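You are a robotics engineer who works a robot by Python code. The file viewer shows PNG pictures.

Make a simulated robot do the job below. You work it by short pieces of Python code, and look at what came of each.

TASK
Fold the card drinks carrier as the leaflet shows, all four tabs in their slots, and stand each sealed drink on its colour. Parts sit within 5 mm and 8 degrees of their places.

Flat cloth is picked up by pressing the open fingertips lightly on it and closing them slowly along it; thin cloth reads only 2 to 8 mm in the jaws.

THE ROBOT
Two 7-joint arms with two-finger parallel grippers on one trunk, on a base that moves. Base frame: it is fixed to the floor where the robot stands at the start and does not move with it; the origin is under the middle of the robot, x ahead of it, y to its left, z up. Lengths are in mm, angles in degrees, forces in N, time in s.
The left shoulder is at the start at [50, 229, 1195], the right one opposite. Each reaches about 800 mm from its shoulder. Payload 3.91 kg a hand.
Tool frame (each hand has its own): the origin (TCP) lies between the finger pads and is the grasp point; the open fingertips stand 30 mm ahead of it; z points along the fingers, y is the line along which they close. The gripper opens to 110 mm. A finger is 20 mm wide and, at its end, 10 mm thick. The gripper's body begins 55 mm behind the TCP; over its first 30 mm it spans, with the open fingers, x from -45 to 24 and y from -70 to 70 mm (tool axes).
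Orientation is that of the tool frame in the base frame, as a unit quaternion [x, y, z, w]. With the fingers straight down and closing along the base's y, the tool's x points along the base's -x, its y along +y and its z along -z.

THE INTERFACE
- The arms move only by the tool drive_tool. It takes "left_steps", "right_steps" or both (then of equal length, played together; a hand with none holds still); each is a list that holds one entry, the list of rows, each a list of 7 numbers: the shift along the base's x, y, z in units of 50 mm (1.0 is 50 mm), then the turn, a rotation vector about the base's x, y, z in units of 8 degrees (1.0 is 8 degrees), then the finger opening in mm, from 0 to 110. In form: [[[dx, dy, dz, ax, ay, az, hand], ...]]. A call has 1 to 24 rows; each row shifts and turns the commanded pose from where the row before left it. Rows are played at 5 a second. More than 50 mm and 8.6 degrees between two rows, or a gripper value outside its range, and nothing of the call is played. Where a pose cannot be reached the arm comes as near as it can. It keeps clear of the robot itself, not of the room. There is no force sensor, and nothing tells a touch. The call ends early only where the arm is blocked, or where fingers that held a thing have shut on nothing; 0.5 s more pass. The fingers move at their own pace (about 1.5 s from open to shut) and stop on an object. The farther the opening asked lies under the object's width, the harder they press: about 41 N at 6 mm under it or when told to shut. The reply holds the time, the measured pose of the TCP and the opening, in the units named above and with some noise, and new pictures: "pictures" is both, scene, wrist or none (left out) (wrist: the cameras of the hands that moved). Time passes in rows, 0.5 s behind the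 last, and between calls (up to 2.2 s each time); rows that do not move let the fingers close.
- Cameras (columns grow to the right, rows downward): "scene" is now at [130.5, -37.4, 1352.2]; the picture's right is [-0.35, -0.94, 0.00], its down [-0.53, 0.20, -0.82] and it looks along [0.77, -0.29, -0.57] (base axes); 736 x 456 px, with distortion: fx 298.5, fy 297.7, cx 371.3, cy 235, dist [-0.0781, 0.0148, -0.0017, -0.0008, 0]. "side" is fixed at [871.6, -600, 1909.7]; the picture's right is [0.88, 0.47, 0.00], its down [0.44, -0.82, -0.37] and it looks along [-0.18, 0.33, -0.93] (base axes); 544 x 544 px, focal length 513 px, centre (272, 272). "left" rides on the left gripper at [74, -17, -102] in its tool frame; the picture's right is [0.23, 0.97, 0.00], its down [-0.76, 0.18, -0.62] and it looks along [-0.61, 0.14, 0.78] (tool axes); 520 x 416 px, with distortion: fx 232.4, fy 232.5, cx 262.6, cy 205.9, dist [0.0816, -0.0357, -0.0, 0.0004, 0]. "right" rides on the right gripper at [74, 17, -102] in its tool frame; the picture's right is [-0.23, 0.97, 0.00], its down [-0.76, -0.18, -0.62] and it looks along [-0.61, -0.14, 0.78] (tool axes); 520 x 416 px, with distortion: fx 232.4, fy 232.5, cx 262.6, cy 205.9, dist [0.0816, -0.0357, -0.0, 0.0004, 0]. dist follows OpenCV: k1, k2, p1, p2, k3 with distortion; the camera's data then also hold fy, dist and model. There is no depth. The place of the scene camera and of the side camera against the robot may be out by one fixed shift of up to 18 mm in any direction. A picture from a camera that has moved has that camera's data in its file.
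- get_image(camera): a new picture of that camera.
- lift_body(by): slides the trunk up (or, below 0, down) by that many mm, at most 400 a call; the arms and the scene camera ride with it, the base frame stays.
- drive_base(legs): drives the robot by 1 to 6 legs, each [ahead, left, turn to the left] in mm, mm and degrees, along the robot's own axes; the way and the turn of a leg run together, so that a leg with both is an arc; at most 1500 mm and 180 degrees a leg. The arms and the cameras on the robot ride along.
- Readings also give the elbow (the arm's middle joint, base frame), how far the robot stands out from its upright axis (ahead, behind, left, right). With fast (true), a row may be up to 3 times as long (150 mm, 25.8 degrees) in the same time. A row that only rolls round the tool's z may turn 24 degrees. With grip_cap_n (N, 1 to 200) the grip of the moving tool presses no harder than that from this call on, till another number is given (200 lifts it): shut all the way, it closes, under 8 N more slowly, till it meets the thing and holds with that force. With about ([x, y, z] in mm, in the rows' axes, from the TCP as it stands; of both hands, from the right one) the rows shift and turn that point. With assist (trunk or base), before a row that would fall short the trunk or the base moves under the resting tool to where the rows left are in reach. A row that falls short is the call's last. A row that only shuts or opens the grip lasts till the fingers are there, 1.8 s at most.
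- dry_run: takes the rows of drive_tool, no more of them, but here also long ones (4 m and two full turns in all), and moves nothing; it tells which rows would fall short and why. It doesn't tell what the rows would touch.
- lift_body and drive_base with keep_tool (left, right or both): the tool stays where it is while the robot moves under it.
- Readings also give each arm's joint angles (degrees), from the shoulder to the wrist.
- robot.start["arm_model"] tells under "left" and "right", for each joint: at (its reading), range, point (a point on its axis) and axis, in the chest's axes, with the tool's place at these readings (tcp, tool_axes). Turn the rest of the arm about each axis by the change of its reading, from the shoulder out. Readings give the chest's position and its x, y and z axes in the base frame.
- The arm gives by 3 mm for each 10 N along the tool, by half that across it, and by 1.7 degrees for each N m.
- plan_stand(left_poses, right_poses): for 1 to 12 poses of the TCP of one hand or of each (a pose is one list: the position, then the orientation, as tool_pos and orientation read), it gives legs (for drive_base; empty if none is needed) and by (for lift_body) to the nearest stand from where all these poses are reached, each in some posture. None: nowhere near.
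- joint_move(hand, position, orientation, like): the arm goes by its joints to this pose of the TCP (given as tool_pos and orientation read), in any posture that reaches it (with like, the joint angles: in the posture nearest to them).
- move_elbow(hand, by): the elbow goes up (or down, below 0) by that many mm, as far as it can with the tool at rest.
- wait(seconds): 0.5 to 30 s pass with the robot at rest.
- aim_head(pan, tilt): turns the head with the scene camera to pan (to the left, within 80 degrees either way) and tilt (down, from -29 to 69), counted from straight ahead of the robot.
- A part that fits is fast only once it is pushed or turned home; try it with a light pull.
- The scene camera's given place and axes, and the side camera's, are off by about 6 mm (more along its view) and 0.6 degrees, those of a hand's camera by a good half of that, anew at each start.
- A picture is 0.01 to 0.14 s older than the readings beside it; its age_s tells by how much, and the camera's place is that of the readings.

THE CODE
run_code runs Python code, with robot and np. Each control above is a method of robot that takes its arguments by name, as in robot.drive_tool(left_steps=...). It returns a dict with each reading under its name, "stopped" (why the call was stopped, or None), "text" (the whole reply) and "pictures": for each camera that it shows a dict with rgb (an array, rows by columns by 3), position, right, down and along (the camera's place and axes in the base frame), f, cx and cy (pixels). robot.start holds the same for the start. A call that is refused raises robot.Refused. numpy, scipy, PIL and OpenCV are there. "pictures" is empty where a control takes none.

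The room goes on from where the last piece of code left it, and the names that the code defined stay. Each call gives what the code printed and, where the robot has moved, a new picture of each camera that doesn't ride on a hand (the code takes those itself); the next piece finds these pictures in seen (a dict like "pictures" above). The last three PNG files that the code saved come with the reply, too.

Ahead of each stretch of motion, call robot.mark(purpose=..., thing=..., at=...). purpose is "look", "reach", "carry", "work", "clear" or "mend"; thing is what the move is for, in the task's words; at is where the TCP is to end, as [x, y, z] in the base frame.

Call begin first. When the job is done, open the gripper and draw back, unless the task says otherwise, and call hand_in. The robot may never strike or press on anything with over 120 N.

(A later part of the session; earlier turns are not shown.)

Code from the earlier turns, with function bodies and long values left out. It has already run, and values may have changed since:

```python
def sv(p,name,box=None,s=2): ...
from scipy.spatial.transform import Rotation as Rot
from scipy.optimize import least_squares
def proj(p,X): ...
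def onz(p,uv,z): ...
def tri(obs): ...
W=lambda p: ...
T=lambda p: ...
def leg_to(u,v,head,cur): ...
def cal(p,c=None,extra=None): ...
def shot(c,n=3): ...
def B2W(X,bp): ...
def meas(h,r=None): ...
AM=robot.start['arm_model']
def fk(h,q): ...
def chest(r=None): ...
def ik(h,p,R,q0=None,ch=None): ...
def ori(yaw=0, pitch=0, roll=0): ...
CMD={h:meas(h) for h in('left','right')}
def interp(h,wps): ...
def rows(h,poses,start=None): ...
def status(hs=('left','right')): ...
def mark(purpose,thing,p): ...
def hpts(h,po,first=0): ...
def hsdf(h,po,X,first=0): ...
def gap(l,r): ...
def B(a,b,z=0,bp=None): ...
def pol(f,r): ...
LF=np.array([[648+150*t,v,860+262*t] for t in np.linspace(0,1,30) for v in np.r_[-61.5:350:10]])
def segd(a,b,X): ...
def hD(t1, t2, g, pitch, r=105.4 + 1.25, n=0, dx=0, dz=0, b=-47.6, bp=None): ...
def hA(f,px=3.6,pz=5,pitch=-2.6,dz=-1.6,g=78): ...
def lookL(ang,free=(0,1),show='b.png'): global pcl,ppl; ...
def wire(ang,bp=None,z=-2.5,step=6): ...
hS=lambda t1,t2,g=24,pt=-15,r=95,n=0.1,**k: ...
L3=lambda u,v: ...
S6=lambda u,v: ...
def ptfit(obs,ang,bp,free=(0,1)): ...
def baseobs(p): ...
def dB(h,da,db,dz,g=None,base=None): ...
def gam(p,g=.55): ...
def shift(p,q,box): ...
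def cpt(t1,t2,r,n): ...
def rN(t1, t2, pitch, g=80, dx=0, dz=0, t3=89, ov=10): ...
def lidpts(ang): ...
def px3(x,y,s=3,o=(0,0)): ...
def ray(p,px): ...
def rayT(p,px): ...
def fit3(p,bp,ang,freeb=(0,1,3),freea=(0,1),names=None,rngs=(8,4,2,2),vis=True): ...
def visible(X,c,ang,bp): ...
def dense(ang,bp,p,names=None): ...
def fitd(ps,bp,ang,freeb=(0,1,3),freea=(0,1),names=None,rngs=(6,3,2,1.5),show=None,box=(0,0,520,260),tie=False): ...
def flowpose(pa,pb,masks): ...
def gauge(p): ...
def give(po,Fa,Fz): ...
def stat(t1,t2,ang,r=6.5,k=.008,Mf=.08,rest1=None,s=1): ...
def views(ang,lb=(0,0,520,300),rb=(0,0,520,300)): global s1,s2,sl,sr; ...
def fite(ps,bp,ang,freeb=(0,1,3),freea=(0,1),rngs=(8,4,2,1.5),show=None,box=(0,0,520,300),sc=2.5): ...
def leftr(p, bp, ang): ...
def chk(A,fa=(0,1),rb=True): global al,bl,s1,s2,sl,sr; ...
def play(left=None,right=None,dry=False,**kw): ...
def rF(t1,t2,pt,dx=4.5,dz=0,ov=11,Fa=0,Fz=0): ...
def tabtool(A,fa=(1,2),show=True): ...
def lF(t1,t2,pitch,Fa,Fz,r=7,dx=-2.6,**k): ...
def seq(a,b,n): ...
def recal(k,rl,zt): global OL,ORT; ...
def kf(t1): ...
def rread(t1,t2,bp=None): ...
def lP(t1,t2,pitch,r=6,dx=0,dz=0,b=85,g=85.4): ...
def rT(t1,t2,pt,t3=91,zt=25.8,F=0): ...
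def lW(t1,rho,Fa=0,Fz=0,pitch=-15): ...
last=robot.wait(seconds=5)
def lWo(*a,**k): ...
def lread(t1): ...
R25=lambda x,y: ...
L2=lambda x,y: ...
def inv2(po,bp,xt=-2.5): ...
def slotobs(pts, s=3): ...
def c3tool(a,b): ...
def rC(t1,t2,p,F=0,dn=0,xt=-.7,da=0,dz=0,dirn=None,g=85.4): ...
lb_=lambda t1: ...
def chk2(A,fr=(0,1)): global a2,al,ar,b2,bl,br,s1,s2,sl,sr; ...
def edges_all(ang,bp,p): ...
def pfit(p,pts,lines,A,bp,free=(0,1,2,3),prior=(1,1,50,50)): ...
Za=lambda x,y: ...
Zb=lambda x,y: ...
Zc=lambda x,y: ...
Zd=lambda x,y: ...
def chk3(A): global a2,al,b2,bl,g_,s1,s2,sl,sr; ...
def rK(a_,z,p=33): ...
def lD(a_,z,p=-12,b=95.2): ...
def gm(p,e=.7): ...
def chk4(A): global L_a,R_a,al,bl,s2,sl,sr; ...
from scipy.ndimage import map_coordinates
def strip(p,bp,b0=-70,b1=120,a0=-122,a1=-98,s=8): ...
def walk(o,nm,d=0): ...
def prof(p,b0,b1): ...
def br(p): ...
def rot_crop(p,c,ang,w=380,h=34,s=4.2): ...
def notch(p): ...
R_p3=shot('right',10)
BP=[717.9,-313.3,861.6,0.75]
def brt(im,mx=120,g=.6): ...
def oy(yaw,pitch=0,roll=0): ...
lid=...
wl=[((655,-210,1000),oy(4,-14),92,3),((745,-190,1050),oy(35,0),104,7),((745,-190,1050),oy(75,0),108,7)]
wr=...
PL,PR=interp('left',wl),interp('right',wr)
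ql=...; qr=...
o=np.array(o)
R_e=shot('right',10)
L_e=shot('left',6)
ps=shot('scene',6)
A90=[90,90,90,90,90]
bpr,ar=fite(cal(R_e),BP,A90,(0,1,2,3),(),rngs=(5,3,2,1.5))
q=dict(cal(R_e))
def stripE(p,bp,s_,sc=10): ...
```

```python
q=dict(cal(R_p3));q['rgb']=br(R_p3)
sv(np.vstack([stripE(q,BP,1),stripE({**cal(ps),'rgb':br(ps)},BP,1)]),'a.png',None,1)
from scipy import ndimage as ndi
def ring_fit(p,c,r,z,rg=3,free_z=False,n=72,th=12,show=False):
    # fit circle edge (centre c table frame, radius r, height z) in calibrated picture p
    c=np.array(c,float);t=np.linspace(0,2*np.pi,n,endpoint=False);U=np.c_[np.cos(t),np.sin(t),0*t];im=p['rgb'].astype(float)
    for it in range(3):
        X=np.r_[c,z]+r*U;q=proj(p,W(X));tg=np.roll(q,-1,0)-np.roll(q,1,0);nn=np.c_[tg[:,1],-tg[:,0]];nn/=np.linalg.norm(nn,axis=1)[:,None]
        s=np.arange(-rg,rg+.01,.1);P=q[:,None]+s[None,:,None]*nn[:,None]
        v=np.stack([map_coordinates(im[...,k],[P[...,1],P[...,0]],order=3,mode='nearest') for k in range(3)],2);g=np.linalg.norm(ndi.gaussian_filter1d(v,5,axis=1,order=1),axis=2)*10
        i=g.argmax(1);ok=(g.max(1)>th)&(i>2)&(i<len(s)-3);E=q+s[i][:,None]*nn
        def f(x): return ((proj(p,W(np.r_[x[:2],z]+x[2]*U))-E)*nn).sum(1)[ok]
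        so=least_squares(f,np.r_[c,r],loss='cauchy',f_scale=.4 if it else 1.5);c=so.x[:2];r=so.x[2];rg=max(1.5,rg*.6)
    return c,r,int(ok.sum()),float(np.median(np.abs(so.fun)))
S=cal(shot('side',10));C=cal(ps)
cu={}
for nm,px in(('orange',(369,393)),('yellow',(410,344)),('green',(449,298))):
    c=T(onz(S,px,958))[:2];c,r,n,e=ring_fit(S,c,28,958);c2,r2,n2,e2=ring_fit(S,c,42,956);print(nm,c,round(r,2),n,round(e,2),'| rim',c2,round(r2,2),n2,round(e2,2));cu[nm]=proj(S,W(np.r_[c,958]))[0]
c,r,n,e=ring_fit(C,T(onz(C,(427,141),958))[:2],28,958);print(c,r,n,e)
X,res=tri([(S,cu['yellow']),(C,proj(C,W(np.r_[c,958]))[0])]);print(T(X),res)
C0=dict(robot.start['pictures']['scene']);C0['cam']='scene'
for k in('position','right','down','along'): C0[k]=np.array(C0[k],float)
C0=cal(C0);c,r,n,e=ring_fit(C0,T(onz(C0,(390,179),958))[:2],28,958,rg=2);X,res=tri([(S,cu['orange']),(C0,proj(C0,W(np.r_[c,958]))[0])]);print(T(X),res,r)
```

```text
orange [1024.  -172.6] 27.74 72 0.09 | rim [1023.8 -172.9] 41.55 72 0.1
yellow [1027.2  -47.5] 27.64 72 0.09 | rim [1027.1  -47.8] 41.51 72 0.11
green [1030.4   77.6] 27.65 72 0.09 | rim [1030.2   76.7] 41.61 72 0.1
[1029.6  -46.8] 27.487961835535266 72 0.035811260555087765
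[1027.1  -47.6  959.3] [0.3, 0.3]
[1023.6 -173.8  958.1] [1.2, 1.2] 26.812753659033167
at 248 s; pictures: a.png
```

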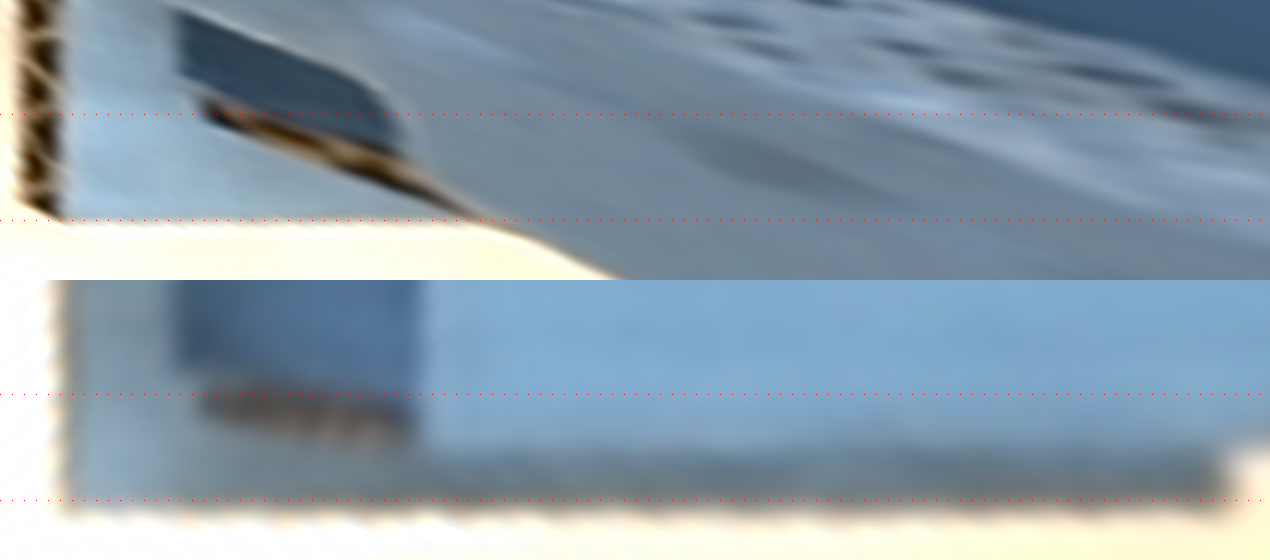

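```python
CUP={'orange':np.array([1023.9,-173.,958.5]),'yellow':np.array([1027.1,-47.7,958.5]),'green':np.array([1030.3,77.2,958.5])}
HB={'yellow':95.2,'orange':0,'green':-95.2}
def stand(u,v,hd,z=1283): return np.array([u,v,z],float),Rot.from_euler('z',hd,degrees=True).as_matrix()
for st_ in((280,-140,-45),(280,-170,-45),(280,-120,-50),(280,-140,-55)):
    ch=stand(*st_);print(st_,'shoulder',(ch[0]+ch[1]@[50,229,0]).round())
    q=None
    for nm in('yellow','orange','green'):
        for lab,p_ in(('hole+',B(-52.7,HB[nm],175)),('cup+',CUP[nm]+[0,0,110]),('cup',CUP[nm]+[0,0,2]),('hole',B(-52.7,HB[nm],98))):
            q,e,el,w_=ik('left',p_,oy(90),q,ch);print('  ',nm,lab,e,q.round(),el.round(),'fore',round(segd(el,w_,LF)),'upper',round(segd(ch[0]+ch[1]@[50,229,0],el,LF)))
```

```text
(280, -140, -45) shoulder [ 477.  -13. 1283.]
   yellow hole+ 0.0 [  83.   62.  -95.  132. -100.   84.   26.] [ 779.   57. 1262.] fore 139 upper 141
   yellow cup+ 0.0 [ 86.  70. -90.  59. -89.  87. -57.] [ 766.  101. 1275.] fore 151 upper 157
   yellow cup 0.0 [ 73.  65. -91.  52. -85.  72. -59.] [ 770.   81. 1239.] fore 102 upper 121
   yellow hole 0.0 [  65.   59.  -91.  127. -114.   80.   25.] [ 771.   56. 1209.] fore 89 upper 91
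   orange hole+ 0.0 [  76.   43.  -84.  116. -101.   91.   27.] [ 782.  -37. 1226.] fore 106 upper 106
   orange cup+ 0.0 [ 82.  53. -80.  50. -96.  90. -48.] [ 786.   11. 1260.] fore 138 upper 138
   orange cup 0.0 [ 71.  48. -80.  41. -95.  78. -52.] [ 780.   -9. 1215.] fore 86 upper 95
   orange hole 0.0 [  62.   42.  -82.  111. -113.   87.   23.] [ 767.  -32. 1172.] fore 59 upper 59
   green hole+ 0.0 [  73.   26.  -78.   95. -105.   96.   21.] [ 756. -123. 1202.] fore 110 upper 110
   green cup+ 0.0 [ 72.  81. -72.  54. -92.  88. -72.] [ 739.  153. 1268.] fore 144 upper 157
   green cup 0.0 [ 59.  75. -75.  47. -85.  73. -75.] [ 747.  133. 1235.] fore 94 upper 124
   green hole 0.0 [  65.   25.  -80.   90. -113.   89.   18.] [ 744. -119. 1163.] fore 89 upper 89
(280, -170, -45) shoulder [ 477.  -43. 1283.]
   yellow hole+ 0.0 [  83.   68.  -96.  137. -101.   83.   25.] [ 770.   60. 1265.] fore 144 upper 146
   yellow cup+ 0.0 [ 87.  74. -90.  59. -89.  86. -59.] [ 759.   87. 1277.] fore 152 upper 159
   yellow cup 0.0 [ 73.  69. -92.  52. -83.  72. -62.] [ 765.   67. 1243.] fore 103 upper 126
   yellow hole 0.0 [  64.   65.  -92.  131. -115.   78.   24.] [ 764.   56. 1218.] fore 99 upper 102
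   orange hole+ 0.0 [  76.   49.  -85.  121. -101.   90.   27.] [ 783.  -38. 1231.] fore 110 upper 110
   orange cup+ 0.0 [ 82.  58. -80.  54. -95.  90. -49.] [ 783.    7. 1261.] fore 139 upper 140
   orange cup 0.0 [ 70.  53. -81.  46. -94.  77. -53.] [ 779.  -12. 1218.] fore 88 upper 98
   orange hole 0.0 [  61.   47.  -83.  116. -113.   86.   24.] [ 769.  -33. 1177.] fore 62 upper 62
   green hole+ 0.0 [  72.   31.  -78.  102. -104.   96.   23.] [ 765. -126. 1202.] fore 108 upper 108
   green cup+ 0.0 [ 72.  82. -73.  52. -91.  88. -76.] [ 735.  130. 1270.] fore 145 upper 161
   green cup 0.0 [ 58.  76. -76.  44. -82.  73. -80.] [ 744.  109. 1237.] fore 95 upper 127
   green hole 0.0 [  63.   30.  -79.   97. -114.   90.   20.] [ 751. -121. 1159.] fore 84 upper 84
(280, -120, -50) shoulder [ 488.  -11. 1283.]
   yellow hole+ 0.0 [  83.   65.  -96.  133. -100.   84.   29.] [ 791.   51. 1264.] fore 138 upper 142
   yellow cup+ 0.0 [ 87.  77. -90.  63. -89.  86. -54.] [ 773.  112. 1277.] fore 153 upper 157
   yellow cup 0.0 [ 73.  72. -94.  56. -83.  71. -57.] [ 779.   91. 1248.] fore 110 upper 128
   yellow hole 0.0 [  66.   63.  -93.  128. -114.   78.   28.] [ 785.   48. 1217.] fore 89 upper 96
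   orange hole+ 0.0 [  77.   47.  -86.  116. -100.   89.   29.] [ 793.  -42. 1234.] fore 112 upper 112
   orange cup+ 0.0 [ 82.  60. -81.  54. -94.  90. -46.] [ 796.   23. 1263.] fore 140 upper 141
   orange cup 0.0 [ 70.  55. -82.  47. -93.  77. -49.] [ 792.    4. 1221.] fore 93 upper 99
   orange hole 0.0 [  64.   45.  -83.  112. -112.   85.   26.] [ 780.  -38. 1182.] fore 62 upper 62
   green hole+ 0.0 [  74.   30.  -79.   95. -104.   94.   23.] [ 767. -126. 1210.] fore 114 upper 114
   green cup+ 0.0 [ 73.  88. -78.  59. -88.  86. -69.] [ 743.  165. 1279.] fore 152 upper 166
   green cup 0.0 [ 60.  82. -84.  52. -78.  69. -73.] [ 756.  143. 1254.] fore 109 upper 139
   green hole 0.0 [  70.   29.  -87.   91. -108.   84.   22.] [ 760. -126. 1188.] fore 100 upper 100
(280, -140, -55) shoulder [ 496.  -50. 1283.]
   yellow hole+ 0.0 [  84.   77.  -98.  140. -102.   82.   29.] [ 790.   51. 1271.] fore 143 upper 149
   yellow cup+ 0.0 [ 88.  88. -93.  67. -88.  86. -56.] [ 767.  102. 1281.] fore 156 upper 162
   yellow cup 0.0 [  74.   82. -100.   60.  -79.   67.  -59.] [ 779.   78. 1263.] fore 121 upper 143
   yellow hole 0.0 [  68.   74.  -98.  134. -116.   74.   30.] [ 791.   38. 1241.] fore 100 upper 119
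   orange hole+ 0.0 [ 80.  58. -90. 125. -99.  86.  32.] [ 805.  -49. 1251.] fore 128 upper 129
   orange cup+ 0.0 [ 83.  72. -85.  62. -91.  88. -45.] [ 798.   25. 1271.] fore 149 upper 149
   orange cup 0.0 [ 70.  68. -88.  56. -87.  73. -48.] [ 799.    6. 1238.] fore 109 upper 116
   orange hole 0.0 [  65.   56.  -88.  120. -111.   81.   30.] [ 797.  -49. 1204.] fore 79 upper 82
   green hole+ 0.0 [  76.   42.  -82.  105. -101.   91.   28.] [ 789. -135. 1225.] fore 127 upper 127
   green cup+ 0.0 [ 79.  97. -87.  60. -85.  84. -73.] [ 739.  144. 1288.] fore 159 upper 176
   green cup 0.0 [  67.   90. -100.   53.  -68.   64.  -78.] [ 759.  116. 1273.] fore 122 upper 156
   green hole 0.0 [  76.   40.  -97.  101. -104.   77.   28.] [ 786. -143. 1221.] fore 129 upper 129
at 248 s; pictures: none, as the robot has not moved
```

```python
def sync():
    for h in('left','right'):
        p,R,g=meas(h);CMD[h]=(p,R,CMD[h][2])
c0,R0c=chest();c1,R1c=stand(278,-140,-45)
pL=c1+R1c@R0c.T@(CMD['left'][0]-c0);print(pL,c1+R1c@R0c.T@(CMD['right'][0]-c0))
mark('reach','sealed drinks (stand for reaching them)',pL)
up=float(last['trunk travel left (down, up)'][1])-2
last=robot.lift_body(by=up);print(last['stopped'],last['chest position'],last['trunk travel left (down, up)']);sync()
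s3=shot('side');sv(brt(s3['rgb']),'a.png',(0,0,300,420),2.5)
if not last['stopped']:
    leg=leg_to(278,-140,-58,last['robot x, y, heading']);print(leg)
    last=robot.drive_base(legs=[leg]);print(last['text']);sync();status();print(chest())
```

```text
[ 623.2 -448.1 1142.1] [ 265.8 -621.  1077.1]
None [223.9, -291.2, 1281.3] [-501.0, 2.0]
[-39.45561630547456, 85.01639534590609, -47.4]
clock: 252.6
left_tool_pos: [508.3, -579.2, 1140.6]
left_orientation: [-0.131, 0.991, 0.001, 0.0]
left_grip_width: 105.3
left_joint angles: [96.5, 17.5, -89.2, 89.1, -83.8, 92.9, -35.5]
left_elbow: [684.9, -335.6, 1315.2]
right_tool_pos: [123.8, -668.3, 1076.6]
right_orientation: [0.34, 0.93, -0.048, 0.131]
right_grip_width: 107.9
right_joint angles: [110.6, 96.2, -114.6, 135.1, -100.5, 73.9, -157.3]
right_elbow: [-193.2, -521.2, 1267.1]
trunk travel left (down, up): [-500.0, 3.0]
robot x, y, heading: [240.3, -200.1, -57.8]
stands out: [530.0, 295.0, 360.0, 603.0]
chest position: [239.7, -200.9, 1279.2]
chest axes: [[0.5333, -0.8459, -0.0001], [0.8459, 0.5333, 0.0002], [-0.0001, -0.0002, 1.0]]
head pan, tilt: [22.1, 48.0]
left tcp [ 625.6 -450.  1140.6] err [0. 0. 0.] rot [0. 0. 0.] g 105.3 q [ 96  18 -89  89 -84  93 -36] elb [ 743. -173. 1315.]
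right tcp [ 271.  -623.3 1076.6] err [0. 0. 0.] rot [0. 0. 0.] g 107.9 q [ 111   96 -115  135 -100   74 -157] elb [ -71. -551. 1267.]
(array([ 278.7, -141.8, 1279.2]), array([[ 0.7,  0.7, -0. ],
       [-0.7,  0.7, -0. ],
       [-0. ,  0. ,  1. ]]))
at 253 s; pictures: scene, side, a.png
```

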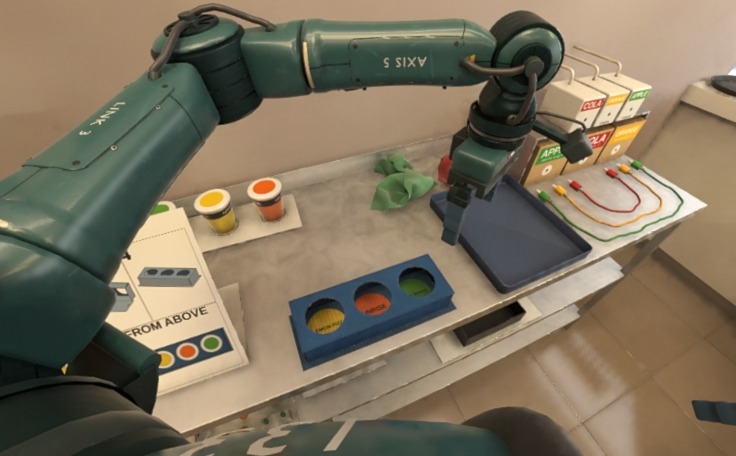

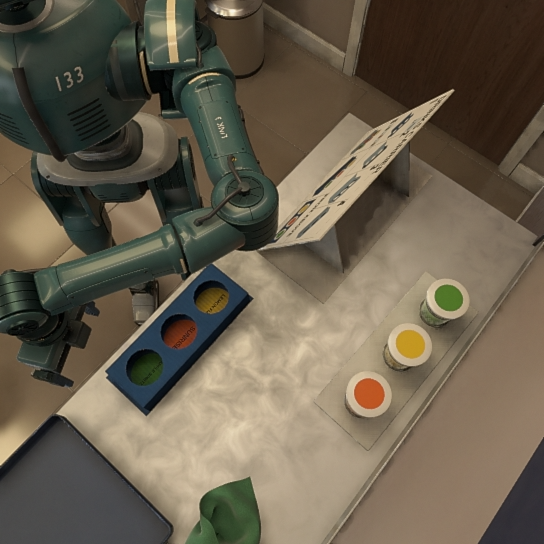

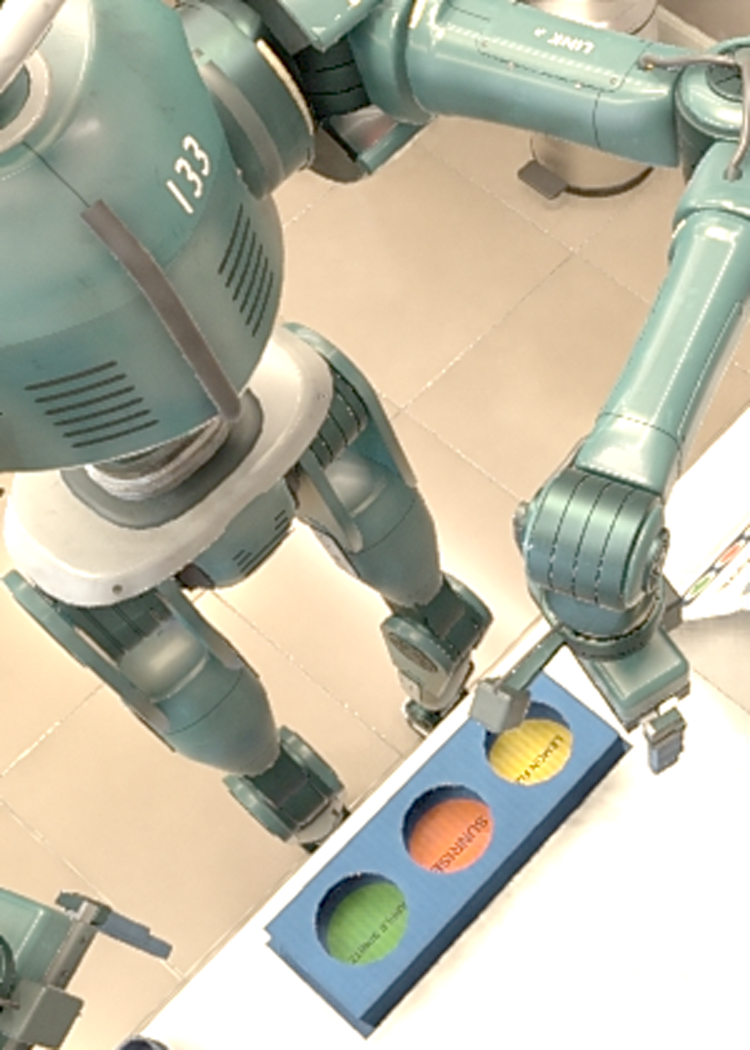

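```python
C=cal(shot('scene',8));S=cal(shot('side',6));Lc=cal(shot('left',6))
fite(C,BP,A90,(0,1,3),(),rngs=(5,3,2,1.5));fite(S,BP,A90,(0,1,3),(),rngs=(3,2,1.5));fite(Lc,BP,A90,(0,1,2,3),(),rngs=(5,3,2,1.5))
for nm in('orange','yellow'): print(nm,ring_fit(C,CUP[nm][:2],27.6,958.5),CUP[nm])
sv(gm(Lc),'a.png',None,2)
def ik_el(h,p,R,z,q0):
    c,Rc=chest();q0=np.array(q0,float);lo,hi=np.array(AM[h]['range']).T
    def f(q):
        a,B_,J=fk(h,q);return np.concatenate([Rc@a+c-p,200*Rot.from_matrix(Rc@B_@R.as_matrix().T).as_rotvec(),[.3*((Rc@J[3]+c)[2]-z)],.02*(q-q0)])
    return least_squares(f,np.clip(q0,lo+1,hi-1),bounds=(lo,hi)).x
def simL(P,q=None,show=False):
    o=[];c,Rc=chest();sh=c+Rc@[50,229,0]
    for po in P:
        q,e,el,w_=ik('left',po[0],po[1],q);H=hpts('left',po)
        o.append([-e,min(segd(el,w_,LF),segd(sh,el,LF)),hsdf('left',po,LF).min(),1120-H[:,0].max(),q[3],144-q[3]])
        if show: print(np.round(o[-1]),q.round(),el.round())
    return q,el,np.min(o,0).round(1)
sav=CMD['left']
for dz in(0,60,100):
    q=ik_el('left',sav[0],sav[1],1315+dz,last['left_joint angles']);print(dz,q.round());CMD['left']=sav
    for nm in('yellow','orange','green'):
        for lab,p_ in(('cup+',CUP[nm]+[0,0,90]),('cup',CUP[nm]+[0,0,2]),('hole+',B(-52.7,HB[nm],175)),('hole',B(-52.7,HB[nm],98))):
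            P=interp('left',[(p_,oy(90),100,5)]);CMD['left']=P[-1];q,el,m=simL(P,q)
            if '+' not in lab: print('   ',nm,lab,m,q.round(),el.round())
CMD['left']=sav
```

```text
['scene'] bp [711.59, -312.87, 861.6, 0.76] ang [90.0, 90.0, 90.0] th 180.0 322 0.46
['side'] bp [717.67, -313.25, 861.6, 0.61] ang [90.0, 90.0, 90.0] th 180.0 299 0.24
['left'] bp [717.56, -312.69, 856.01, 0.9] ang [90.0, 90.0, 90.0] th 180.0 240 0.24
orange (array([1019.6, -174.7]), np.float64(27.18070913003365), 72, 0.017606497353051313) [1023.9 -173.   958.5]
yellow (array([1029.2,  -48.3]), np.float64(32.7623005791525), 66, 0.37264641642208596) [1027.1  -47.7  958.5]
0 [ 97.  17. -90.  89. -83.  93. -36.]
    yellow cup [ -0.  104.1 164.9  27.9  51.2  86.9] [ 77.  65. -97.  51. -82.  72. -60.] [ 770.   78. 1243.]
    yellow hole [ -0.  100.6 115.  391.  127.3  11.9] [  75.   59. -101.  127. -111.   76.   26.] [ 776.   49. 1230.]
    orange cup [ -0.   94.5 188.9  31.1  41.1  95.8] [ 76.  48. -92.  41. -87.  75. -52.] [ 782.  -12. 1226.]
    orange hole [ -0.   93.7 206.4 389.8 111.2  28.6] [  76.   42.  -98.  111. -106.   78.   26.] [ 778.  -44. 1217.]
    green cup [ -0.  101.8 168.1  24.7  46.1  91.4] [ 71.  75. -94.  46. -78.  71. -76.] [ 750.  128. 1246.]
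    green hole [ -0.  118.2 300.2 388.5  90.7  49.3] [  76.   26.  -95.   91. -103.   79.   21.] [ 756. -129. 1210.]
60 [ 109.   16. -106.   89.  -71.   80.  -39.]
    yellow cup [ -0.  122.4 164.9  27.9  51.2  86.9] [  90.   63. -121.   51.  -69.   66.  -62.] [ 775.   67. 1268.]
    yellow hole [ -0.  122.6 115.  391.  127.3  11.9] [  93.   55. -123.  127. -108.   65.   30.] [ 784.   24. 1280.]
    orange cup [ -0.  111.3 188.9  31.1  41.1  95.7] [  84.   47. -111.   41.  -73.   70.  -53.] [ 784.  -19. 1247.]
    orange hole [ -0.  143.3 206.4 389.8 111.2  28.6] [  91.   39. -116.  111.  -99.   66.   29.] [ 782.  -66. 1274.]
    green cup [ -0.  112.8 168.1  24.7  46.1  91.4] [  85.   74. -116.   46.  -68.   67.  -77.] [ 754.  121. 1261.]
    green hole [ -0.  163.8 300.2 388.5  90.7  49.3] [  87.   24. -110.   91.  -93.   69.   23.] [ 757. -144. 1258.]
100 [ 118.   12. -118.   89.  -61.   72.  -42.]
    yellow cup [ -0.  134.3 164.9  27.9  51.2  86.9] [  97.   60. -138.   51.  -58.   61.  -64.] [ 778.   54. 1285.]
    yellow hole [ -0.  148.5 115.  391.  127.3  11.9] [ 107.   48. -139.  127. -104.   54.   34.] [ 782.   -8. 1329.]
    orange cup [ -0.  121.8 188.9  31.1  41.1  95.7] [  89.   45. -125.   41.  -61.   66.  -55.] [ 785.  -28. 1262.]
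    orange hole [ -0.  188.9 206.4 389.8 111.2  28.6] [ 103.   32. -131.  111.  -92.   54.   31.] [ 772.  -94. 1325.]
    green cup [ -0.  122.4 168.1  24.7  46.1  91.4] [  95.   72. -134.   46.  -59.   64.  -79.] [ 759.  113. 1274.]
    green hole [ -0.  210.4 300.2 388.5  90.7  49.3] [  96.   19. -123.   91.  -84.   59.   23.] [ 748. -162. 1301.]
at 253 s; pictures: a.png
```

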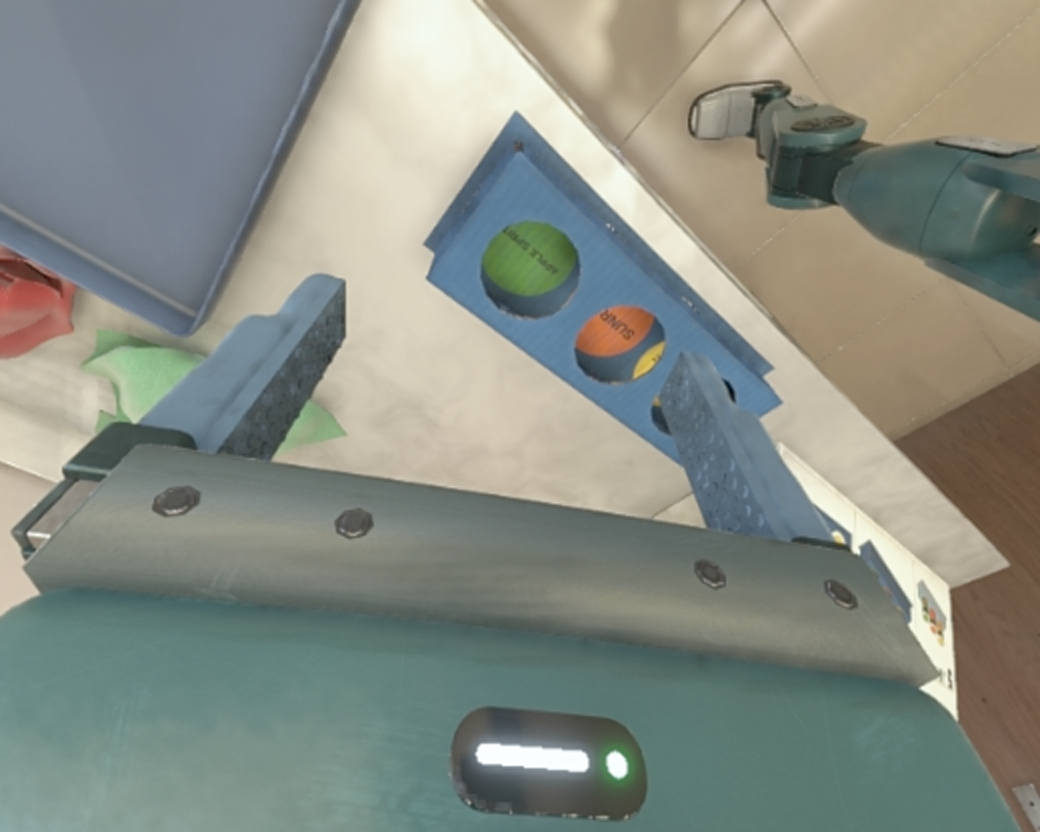

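```python
tgt=CUP['yellow']+[0,0,58]
mark('reach','yellow sealed drink (Lemon Fizz)',tgt)
last=robot.move_elbow(hand='left',by=70);print(last['stopped']);status(['left'])
P=interp('left',[((900,-230,1090),oy(72),110,10),((1018,-65,1040),oy(90),110,6),(tgt,oy(90),110,3)])
q,el,m=simL(P);print(q.round(),el.round(),m);assert m[1]>110 and m[2]>60
rr=np.array(rows('left',P));print(np.linalg.norm(rr[:,:3],axis=1).round(2))
play(left=P);print(chest()[0])
Lc=cal(shot('left',8));sv(gm(Lc),'a.png',None,2)
```

```text
None
left tcp [ 625.7 -449.9 1140.7] err [0.2 0.1 0.1] rot [0. 0. 0.] g 105.3 q [ 110   16 -107   89  -70   79  -39] elb [ 724. -173. 1382.]
[ 100.   66. -124.   56.  -72.   72.  -59.] [ 771.   83. 1293.] [ -0.  153.1 116.4  22.9  56.1  49.1]
[0.1 0.4 0.6 0.8 0.9 0.9 0.9 0.9 0.9 0.8 0.8 0.8 0.8 0.8 0.6 0.4 0.3 0.2 0.1]
left tcp [1025.5  -46.9 1016.5] err [-1.6  0.8  0. ] rot [ 0.4 -0.  -0.2] g 108.4 q [  99   67 -122   57  -74   73  -59] elb [ 770.   84. 1290.]
[ 278.9 -141.5 1278.8]
at 258 s; pictures: scene, side, a.png
```

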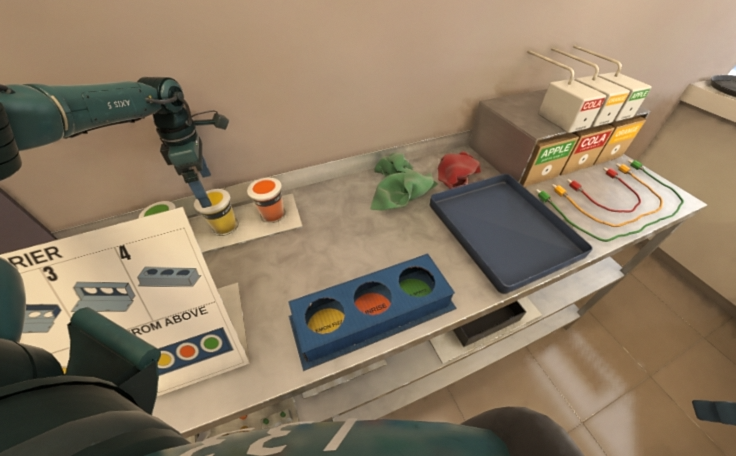

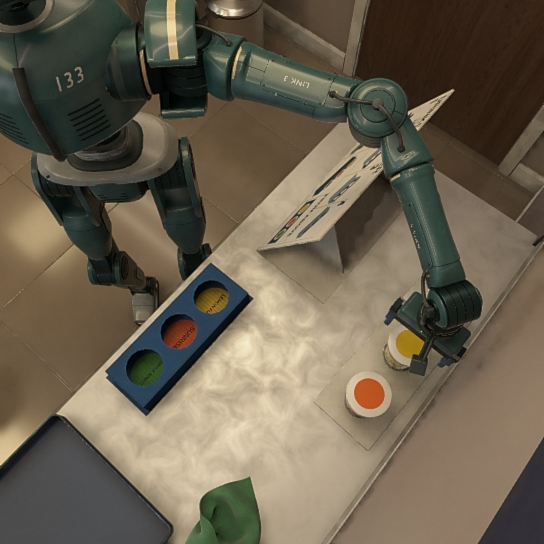

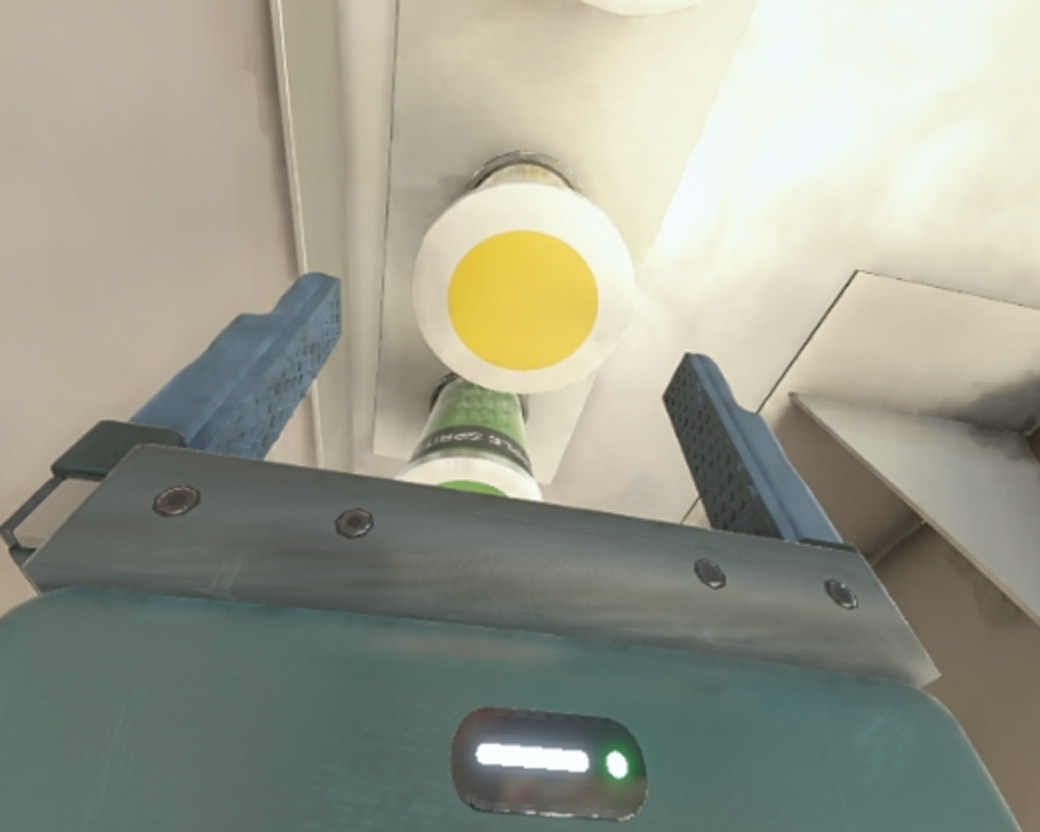

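```python
RL=27.6
def lid3(p,guess,rg=6):
    c,r,n,e=ring_fit(p,guess[:2],RL,guess[2],rg=rg);o=T(p['position']);X=o+(np.r_[c,guess[2]]-o)*RL/r
    c,r,n,e=ring_fit(p,X[:2],RL,X[2],rg=2);X=o+(np.r_[c,X[2]]-o)*RL/r
    return X,n,round(e,2)
def tool_of(p):
    # tool pose (table frame) from a raw left picture
    Rt=np.array([[0.23,0.97,0],[-0.76,0.18,-0.62],[-0.61,0.14,0.78]]);return Rt
X,n,e=lid3(Lc,CUP['yellow']);pm,Rm,g=meas('left');print(X,n,e,'in tool',Rm.inv().apply(X-pm))
print('rim',ring_fit(Lc,X[:2],41.5,X[2]-1.5,th=4))
print('backsplash foot',[T(onz(Lc,(x/2,y/2),858)).round() for x,y in((343,20),(345,250))],'top edge',[[T(onz(Lc,(x/2,y/2),z)).round() for z in(900,915)] for x,y in((272,20),(297,250))])
sv(Lc,'a.png',(190,60,330,260),5)
print([T(onz(S,q_,z)).round() for q_ in((440,380),) for z in(859,905)])
sv(S,'b.png',(380,270,510,420),6)
```

```text
[1025.2  -48.9  960.7] 72 0.1 in tool [ 2.4  0.3 55.8]
rim (array([1025.2,  -49.3]), np.float64(40.78741499566953), 70, 0.2484661510238334)
backsplash foot [array([1116., -108.,  858.]), array([1118.,  -10.,  858.])] top edge [[array([1128., -105.,  900.]), array([1122., -107.,  915.])], [array([1127.,  -23.,  900.]), array([1121.,  -30.,  915.])]]
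[array([1122.,  -33.,  859.]), array([1116.,  -49.,  905.])]
at 258 s; pictures: a.png, b.png
```

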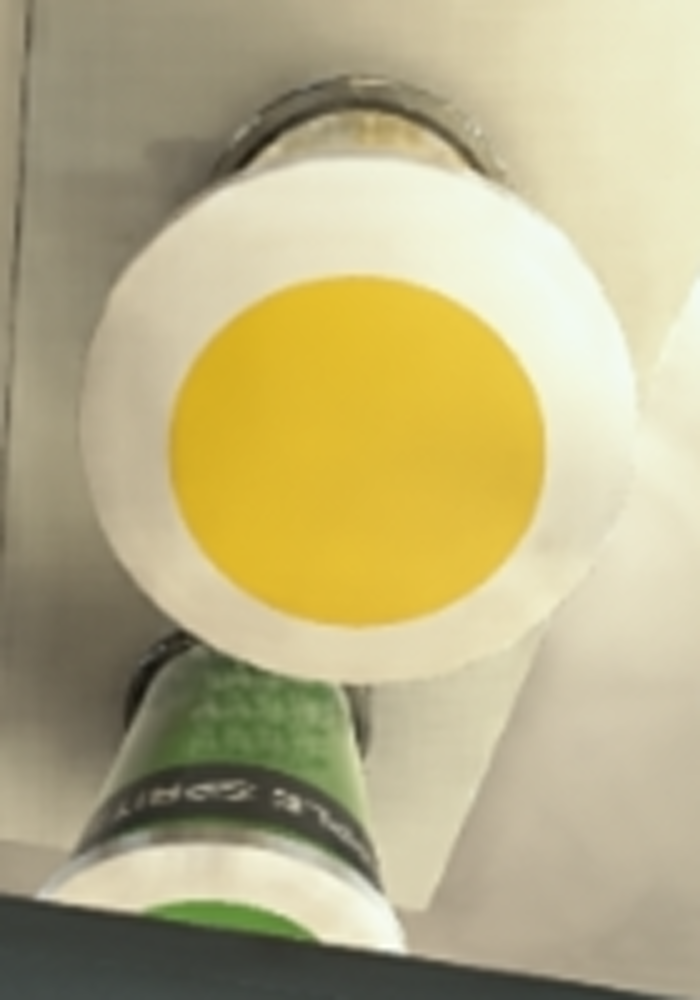

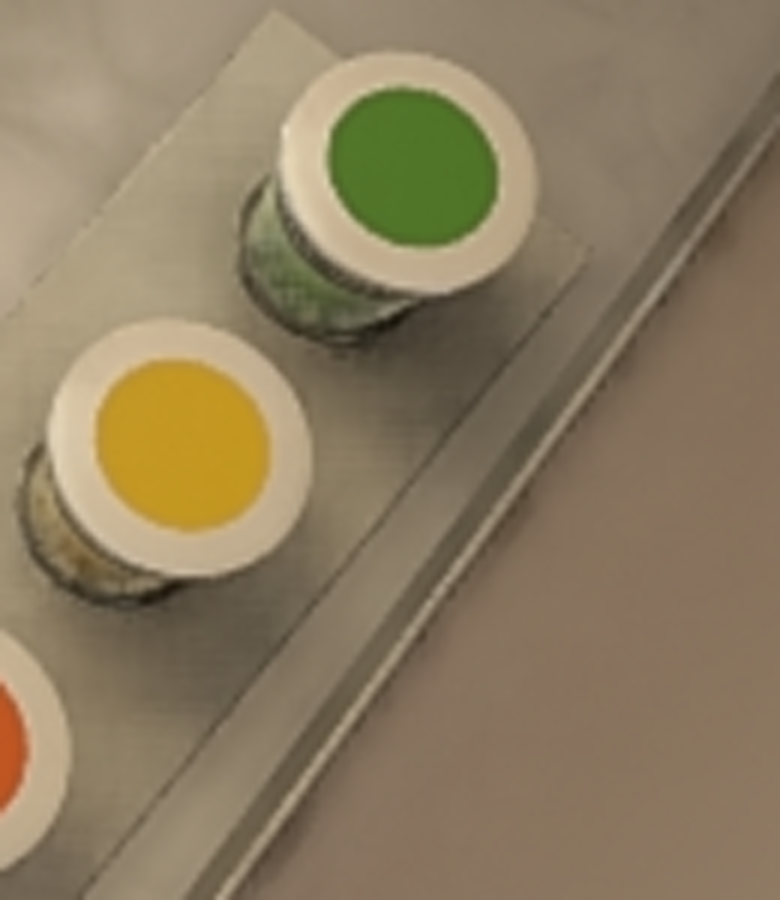

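```python
RV=oy(90)
gp=np.array([1026.8,-49.0,959.5])
mark('reach','yellow sealed drink (Lemon Fizz)',gp)
P=interp('left',[(gp+[0,0,24],RV,106,3),(gp,RV,95,3)])+[(gp,RV,0)]
print(simL(P)[2])
play(left=P,grip_cap_n=15);print(chest()[0])
Lg=cal(shot('left',8));X,n,e=lid3(Lg,CUP['yellow']);pm,Rm,g=meas('left');print(X,n,e,'in tool',Rm.inv().apply(X-pm))
sv(gm(Lg),'a.png',None,2)
```

```text
[ -0.  122.1 166.2  23.6  51.3  88.3]
left tcp [1026.9  -49.1  959.8] err [ 0.1 -0.1  0.3] rot [ 0.3 -0.1 -0.3] g 82.9 q [  89   63 -121   52  -70   66  -61] elb [ 772.   70. 1268.]
[ 278.9 -141.5 1278.8]
[1027.1  -48.1  959.8] 72 0.1 in tool [-0.9 -0.2  0. ]
at 261 s; pictures: scene, side, a.png
```

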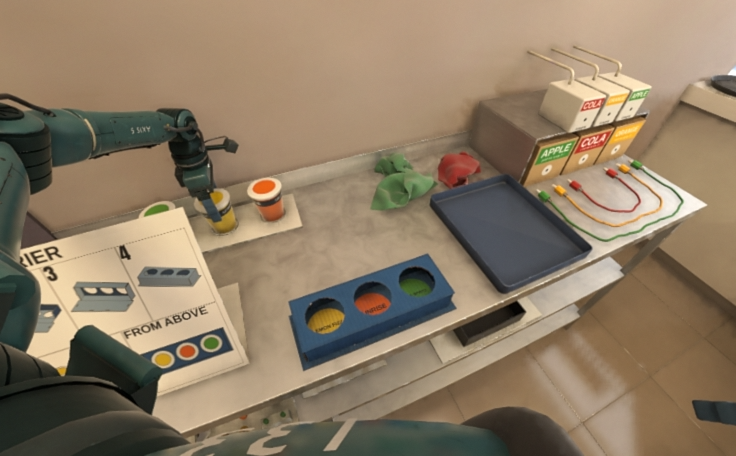

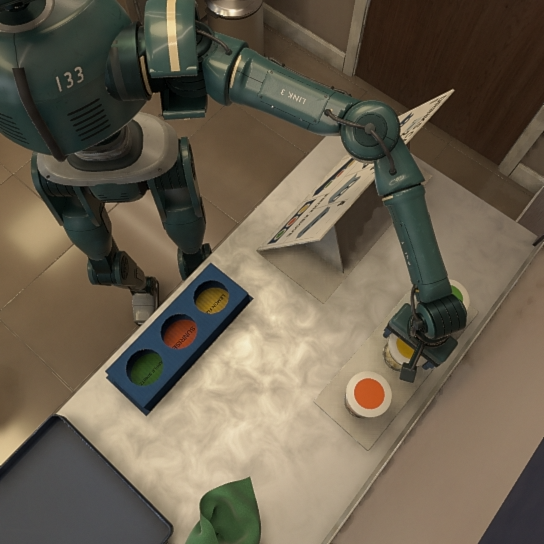

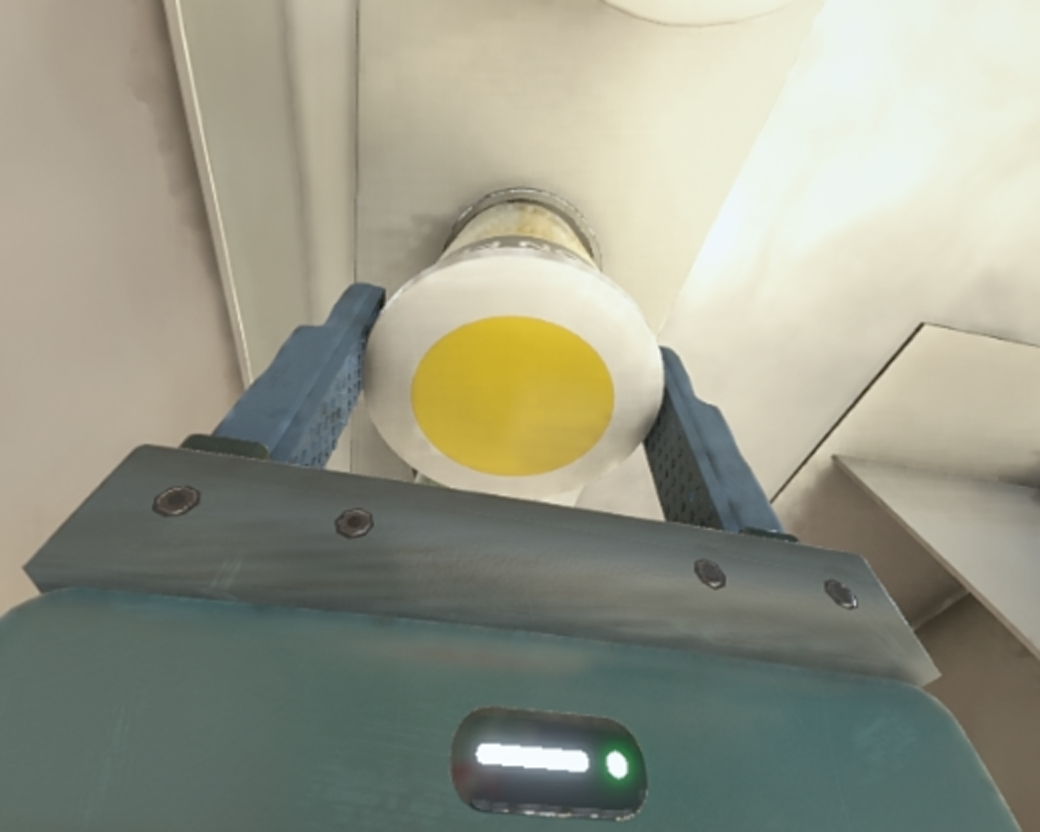

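```python
def cupgap(P,others):
    return round(min([np.linalg.norm(p[0][:2]-CUP[o][:2])-83 for p in P for o in others if p[0][2]-100<960]+[999]))
tgt=B(-52.7,95.2,170)+[0,-.9,0]
P=interp('left',[(gp+[0,0,35],RV,0,4),((935,-125,1040),RV,0,6),((800,-217,1048),RV,0,5),(tgt,RV,0,8)])
q,el,m=simL(P);rr=np.array(rows('left',P));print(m,cupgap(P,['orange','green']),np.linalg.norm(rr[:,:3],axis=1).round(2));assert m[1]>110 and m[2]>45
mark('carry','yellow sealed drink (Lemon Fizz)',B(-52.7,95.2,97))
play(left=P);print(chest()[0])
def over_hole(nm):
    global Lh,S,C
    Lh=cal(shot('left',8));S=cal(shot('side',4));C=cal(shot('scene',6));pm,Rm,g=meas('left')
    X,n,e=lid3(Lh,pm);bp,_=fite(Lh,BP,A90,(0,1,2,3),(),rngs=(5,3,2,1.5));bs,_=fite(S,BP,A90,(0,1,3),(),rngs=(3,2,1.5))
    d=X-B(-52.7,HB[nm],0,bp);print('lid',X,n,e,'in tool',Rm.inv().apply(X-pm),'lid - hole',d,'vs BP',X-B(-52.7,HB[nm],0))
    sv(gm(Lh),'a.png',None,2);sv(C,'b.png',(270,220,470,380),5);return X,bp,d
X,bp_,d=over_hole('yellow')
```

```text
[ -0.  123.6  80.2  35.2  51.8  11.9] 11 [0.1 0.2 0.2 0.2 0.2 0.3 0.5 0.5 0.6 0.5 0.6 0.7 0.8 0.7 0.5 0.4 0.5 0.5 0.4 0.4 0.3 0.2 0.1]
left tcp [ 663.8 -218.4 1032.9] err [-0.1  1.3  1.3] rot [ 0.3 -0.1 -0.3] g 82.9 q [ 105   58 -120  132  -96   72   28] elb [ 780.   42. 1318.]
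[ 278.8 -142.8 1279.2]
['left'] bp [715.43, -312.91, 859.27, 0.72] ang [90.0, 90.0, 90.0] th 180.0 104 0.22
['side'] bp [717.77, -313.17, 861.6, 0.58] ang [90.0, 90.0, 90.0] th 180.0 246 0.24
lid [ 664.3 -219.2 1031.6] 72 0.1 in tool [ 0.8 -0.4  1.3] lid - hole [  2.7  -0.8 172.4] vs BP [  0.3  -0.4 170. ]
at 266 s; pictures: scene, side, a.png, b.png
```

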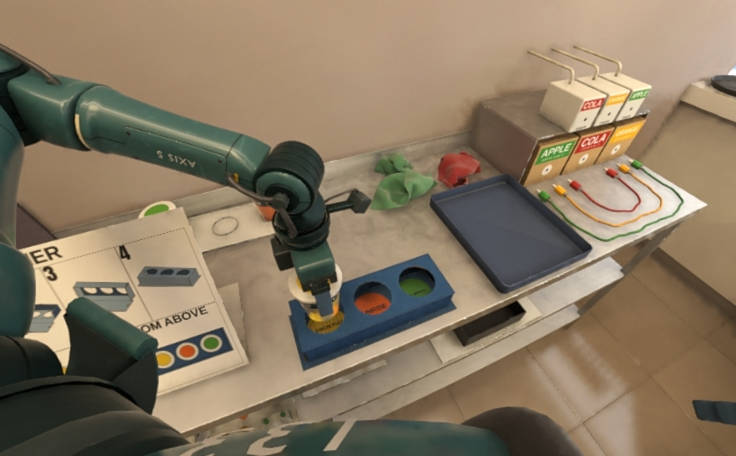

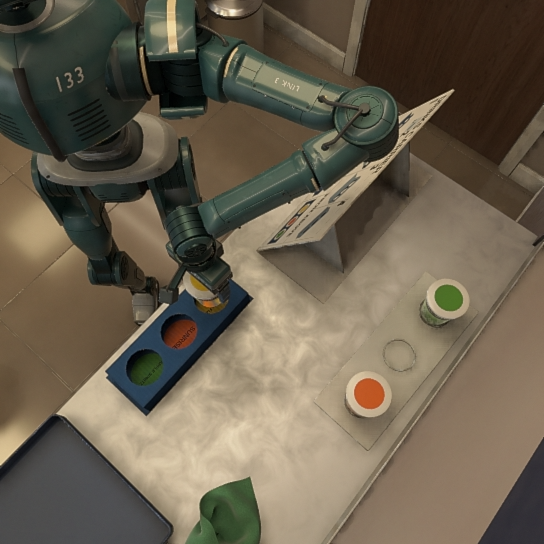

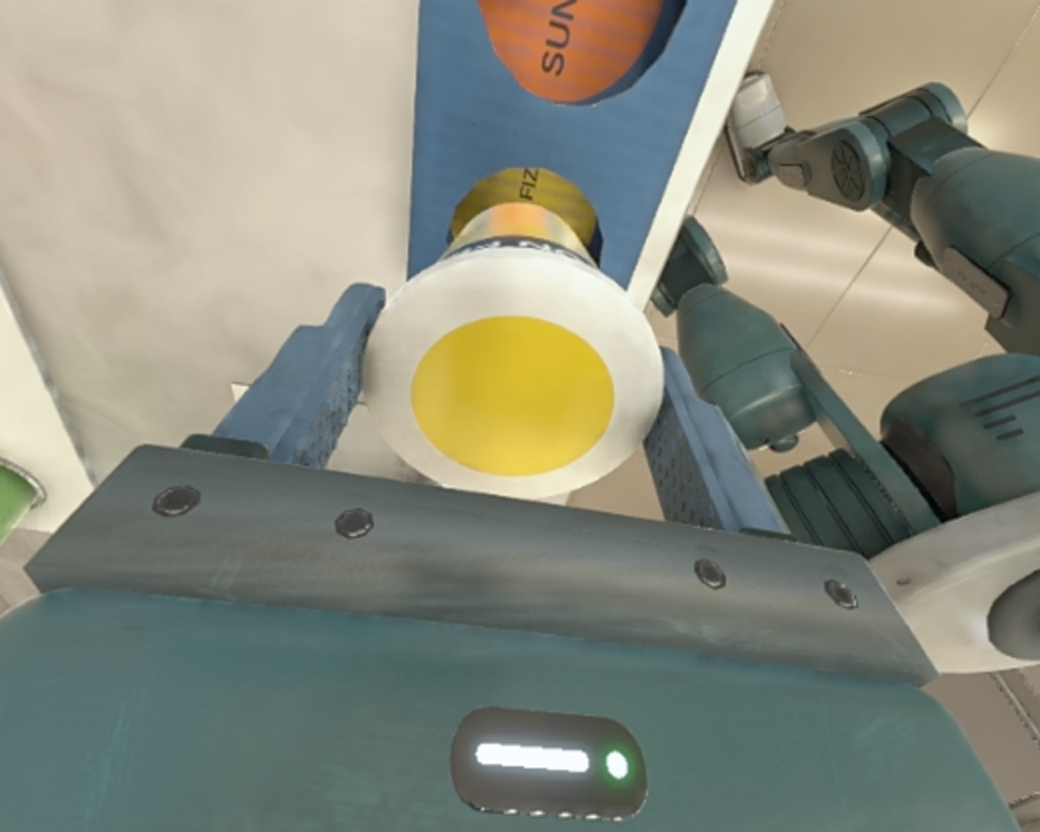

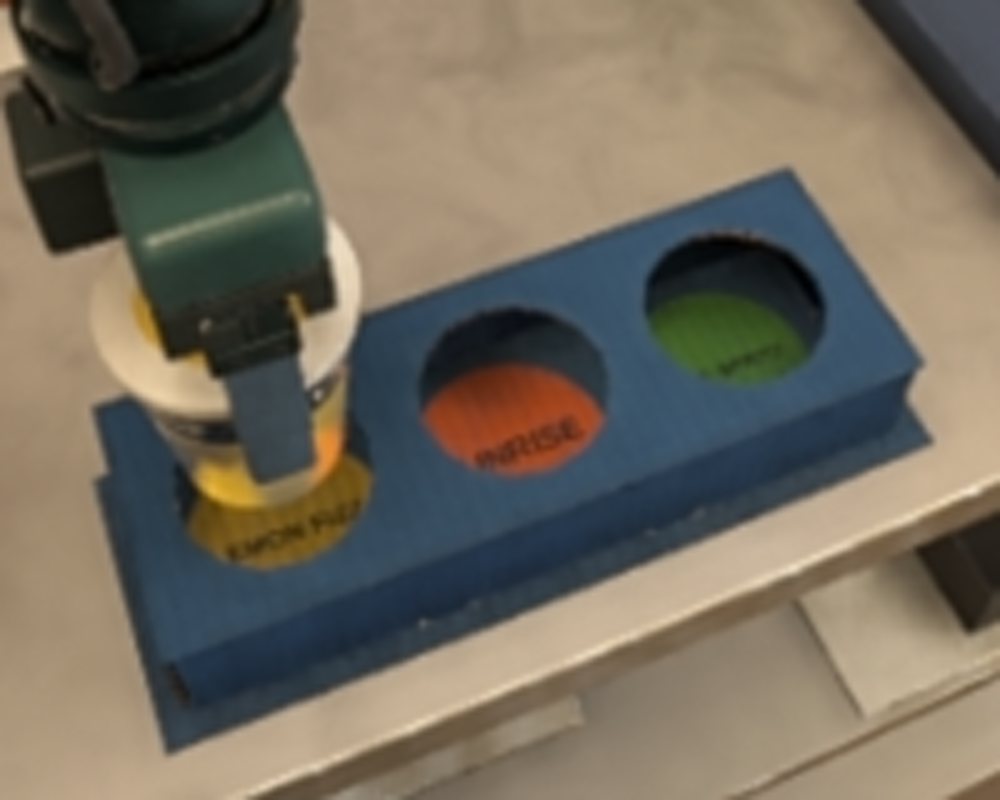

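```python
def arc_fit(p,c,r,z,t0,t1,rg=4,fix_r=True):
    c=np.array(c,float);t=np.radians(np.linspace(t0,t1,40));U=np.c_[np.cos(t),np.sin(t),0*t];im=p['rgb'].astype(float)
    for it in range(3):
        q=proj(p,W(np.r_[c,z]+r*U));tg=np.gradient(q,axis=0);nn=np.c_[tg[:,1],-tg[:,0]];nn/=np.linalg.norm(nn,axis=1)[:,None]
        s=np.arange(-rg,rg+.01,.1);Pp=q[:,None]+s[None,:,None]*nn[:,None]
        v=np.stack([map_coordinates(im[...,k],[Pp[...,1],Pp[...,0]],order=3,mode='nearest') for k in range(3)],2);g=np.linalg.norm(ndi.gaussian_filter1d(v,5,axis=1,order=1),axis=2)*10
        i=g.argmax(1);E=q+s[i][:,None]*nn
        so=least_squares(lambda x:np.r_[((proj(p,W(np.r_[x[:2],z]+x[2]*U))-E)*nn).sum(1),(x[2]-r)*(30 if fix_r else 0)],np.r_[c,r],loss='soft_l1',f_scale=.4);c=so.x[:2];r=r if fix_r else so.x[2];rg=max(1.5,rg*.6)
    return c,round(r,1),round(float(np.median(np.abs(so.fun))),2)
print('foot',arc_fit(Lh,X[:2],27,X[2]-97,-140,-40,fix_r=False))
hc=B(-52.7,95.2,55,bp_);print('hole',hc,arc_fit(Lh,hc[:2],36.2,hc[2],-160,-20))
print('foot in ring',arc_fit(Lg,CUP['yellow'][:2],27,862.8,-140,-40,fix_r=False))
sv(br(Lh),'a.png',(205,70,320,150),8)
sv(S,'b.png',(305,330,425,460),7);sv(C,'c.png',(190,185,310,255),8)
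```

```text
foot (array([ 663.8, -215.7]), np.float64(29.9), 0.1)
hole [ 661.5 -218.4  914.3] (array([ 661.4, -218.2]), 36.2, 0.2)
foot in ring (array([1026.6,  -44.9]), np.float64(29.7), 0.1)
at 266 s; pictures: a.png, b.png, c.png
```

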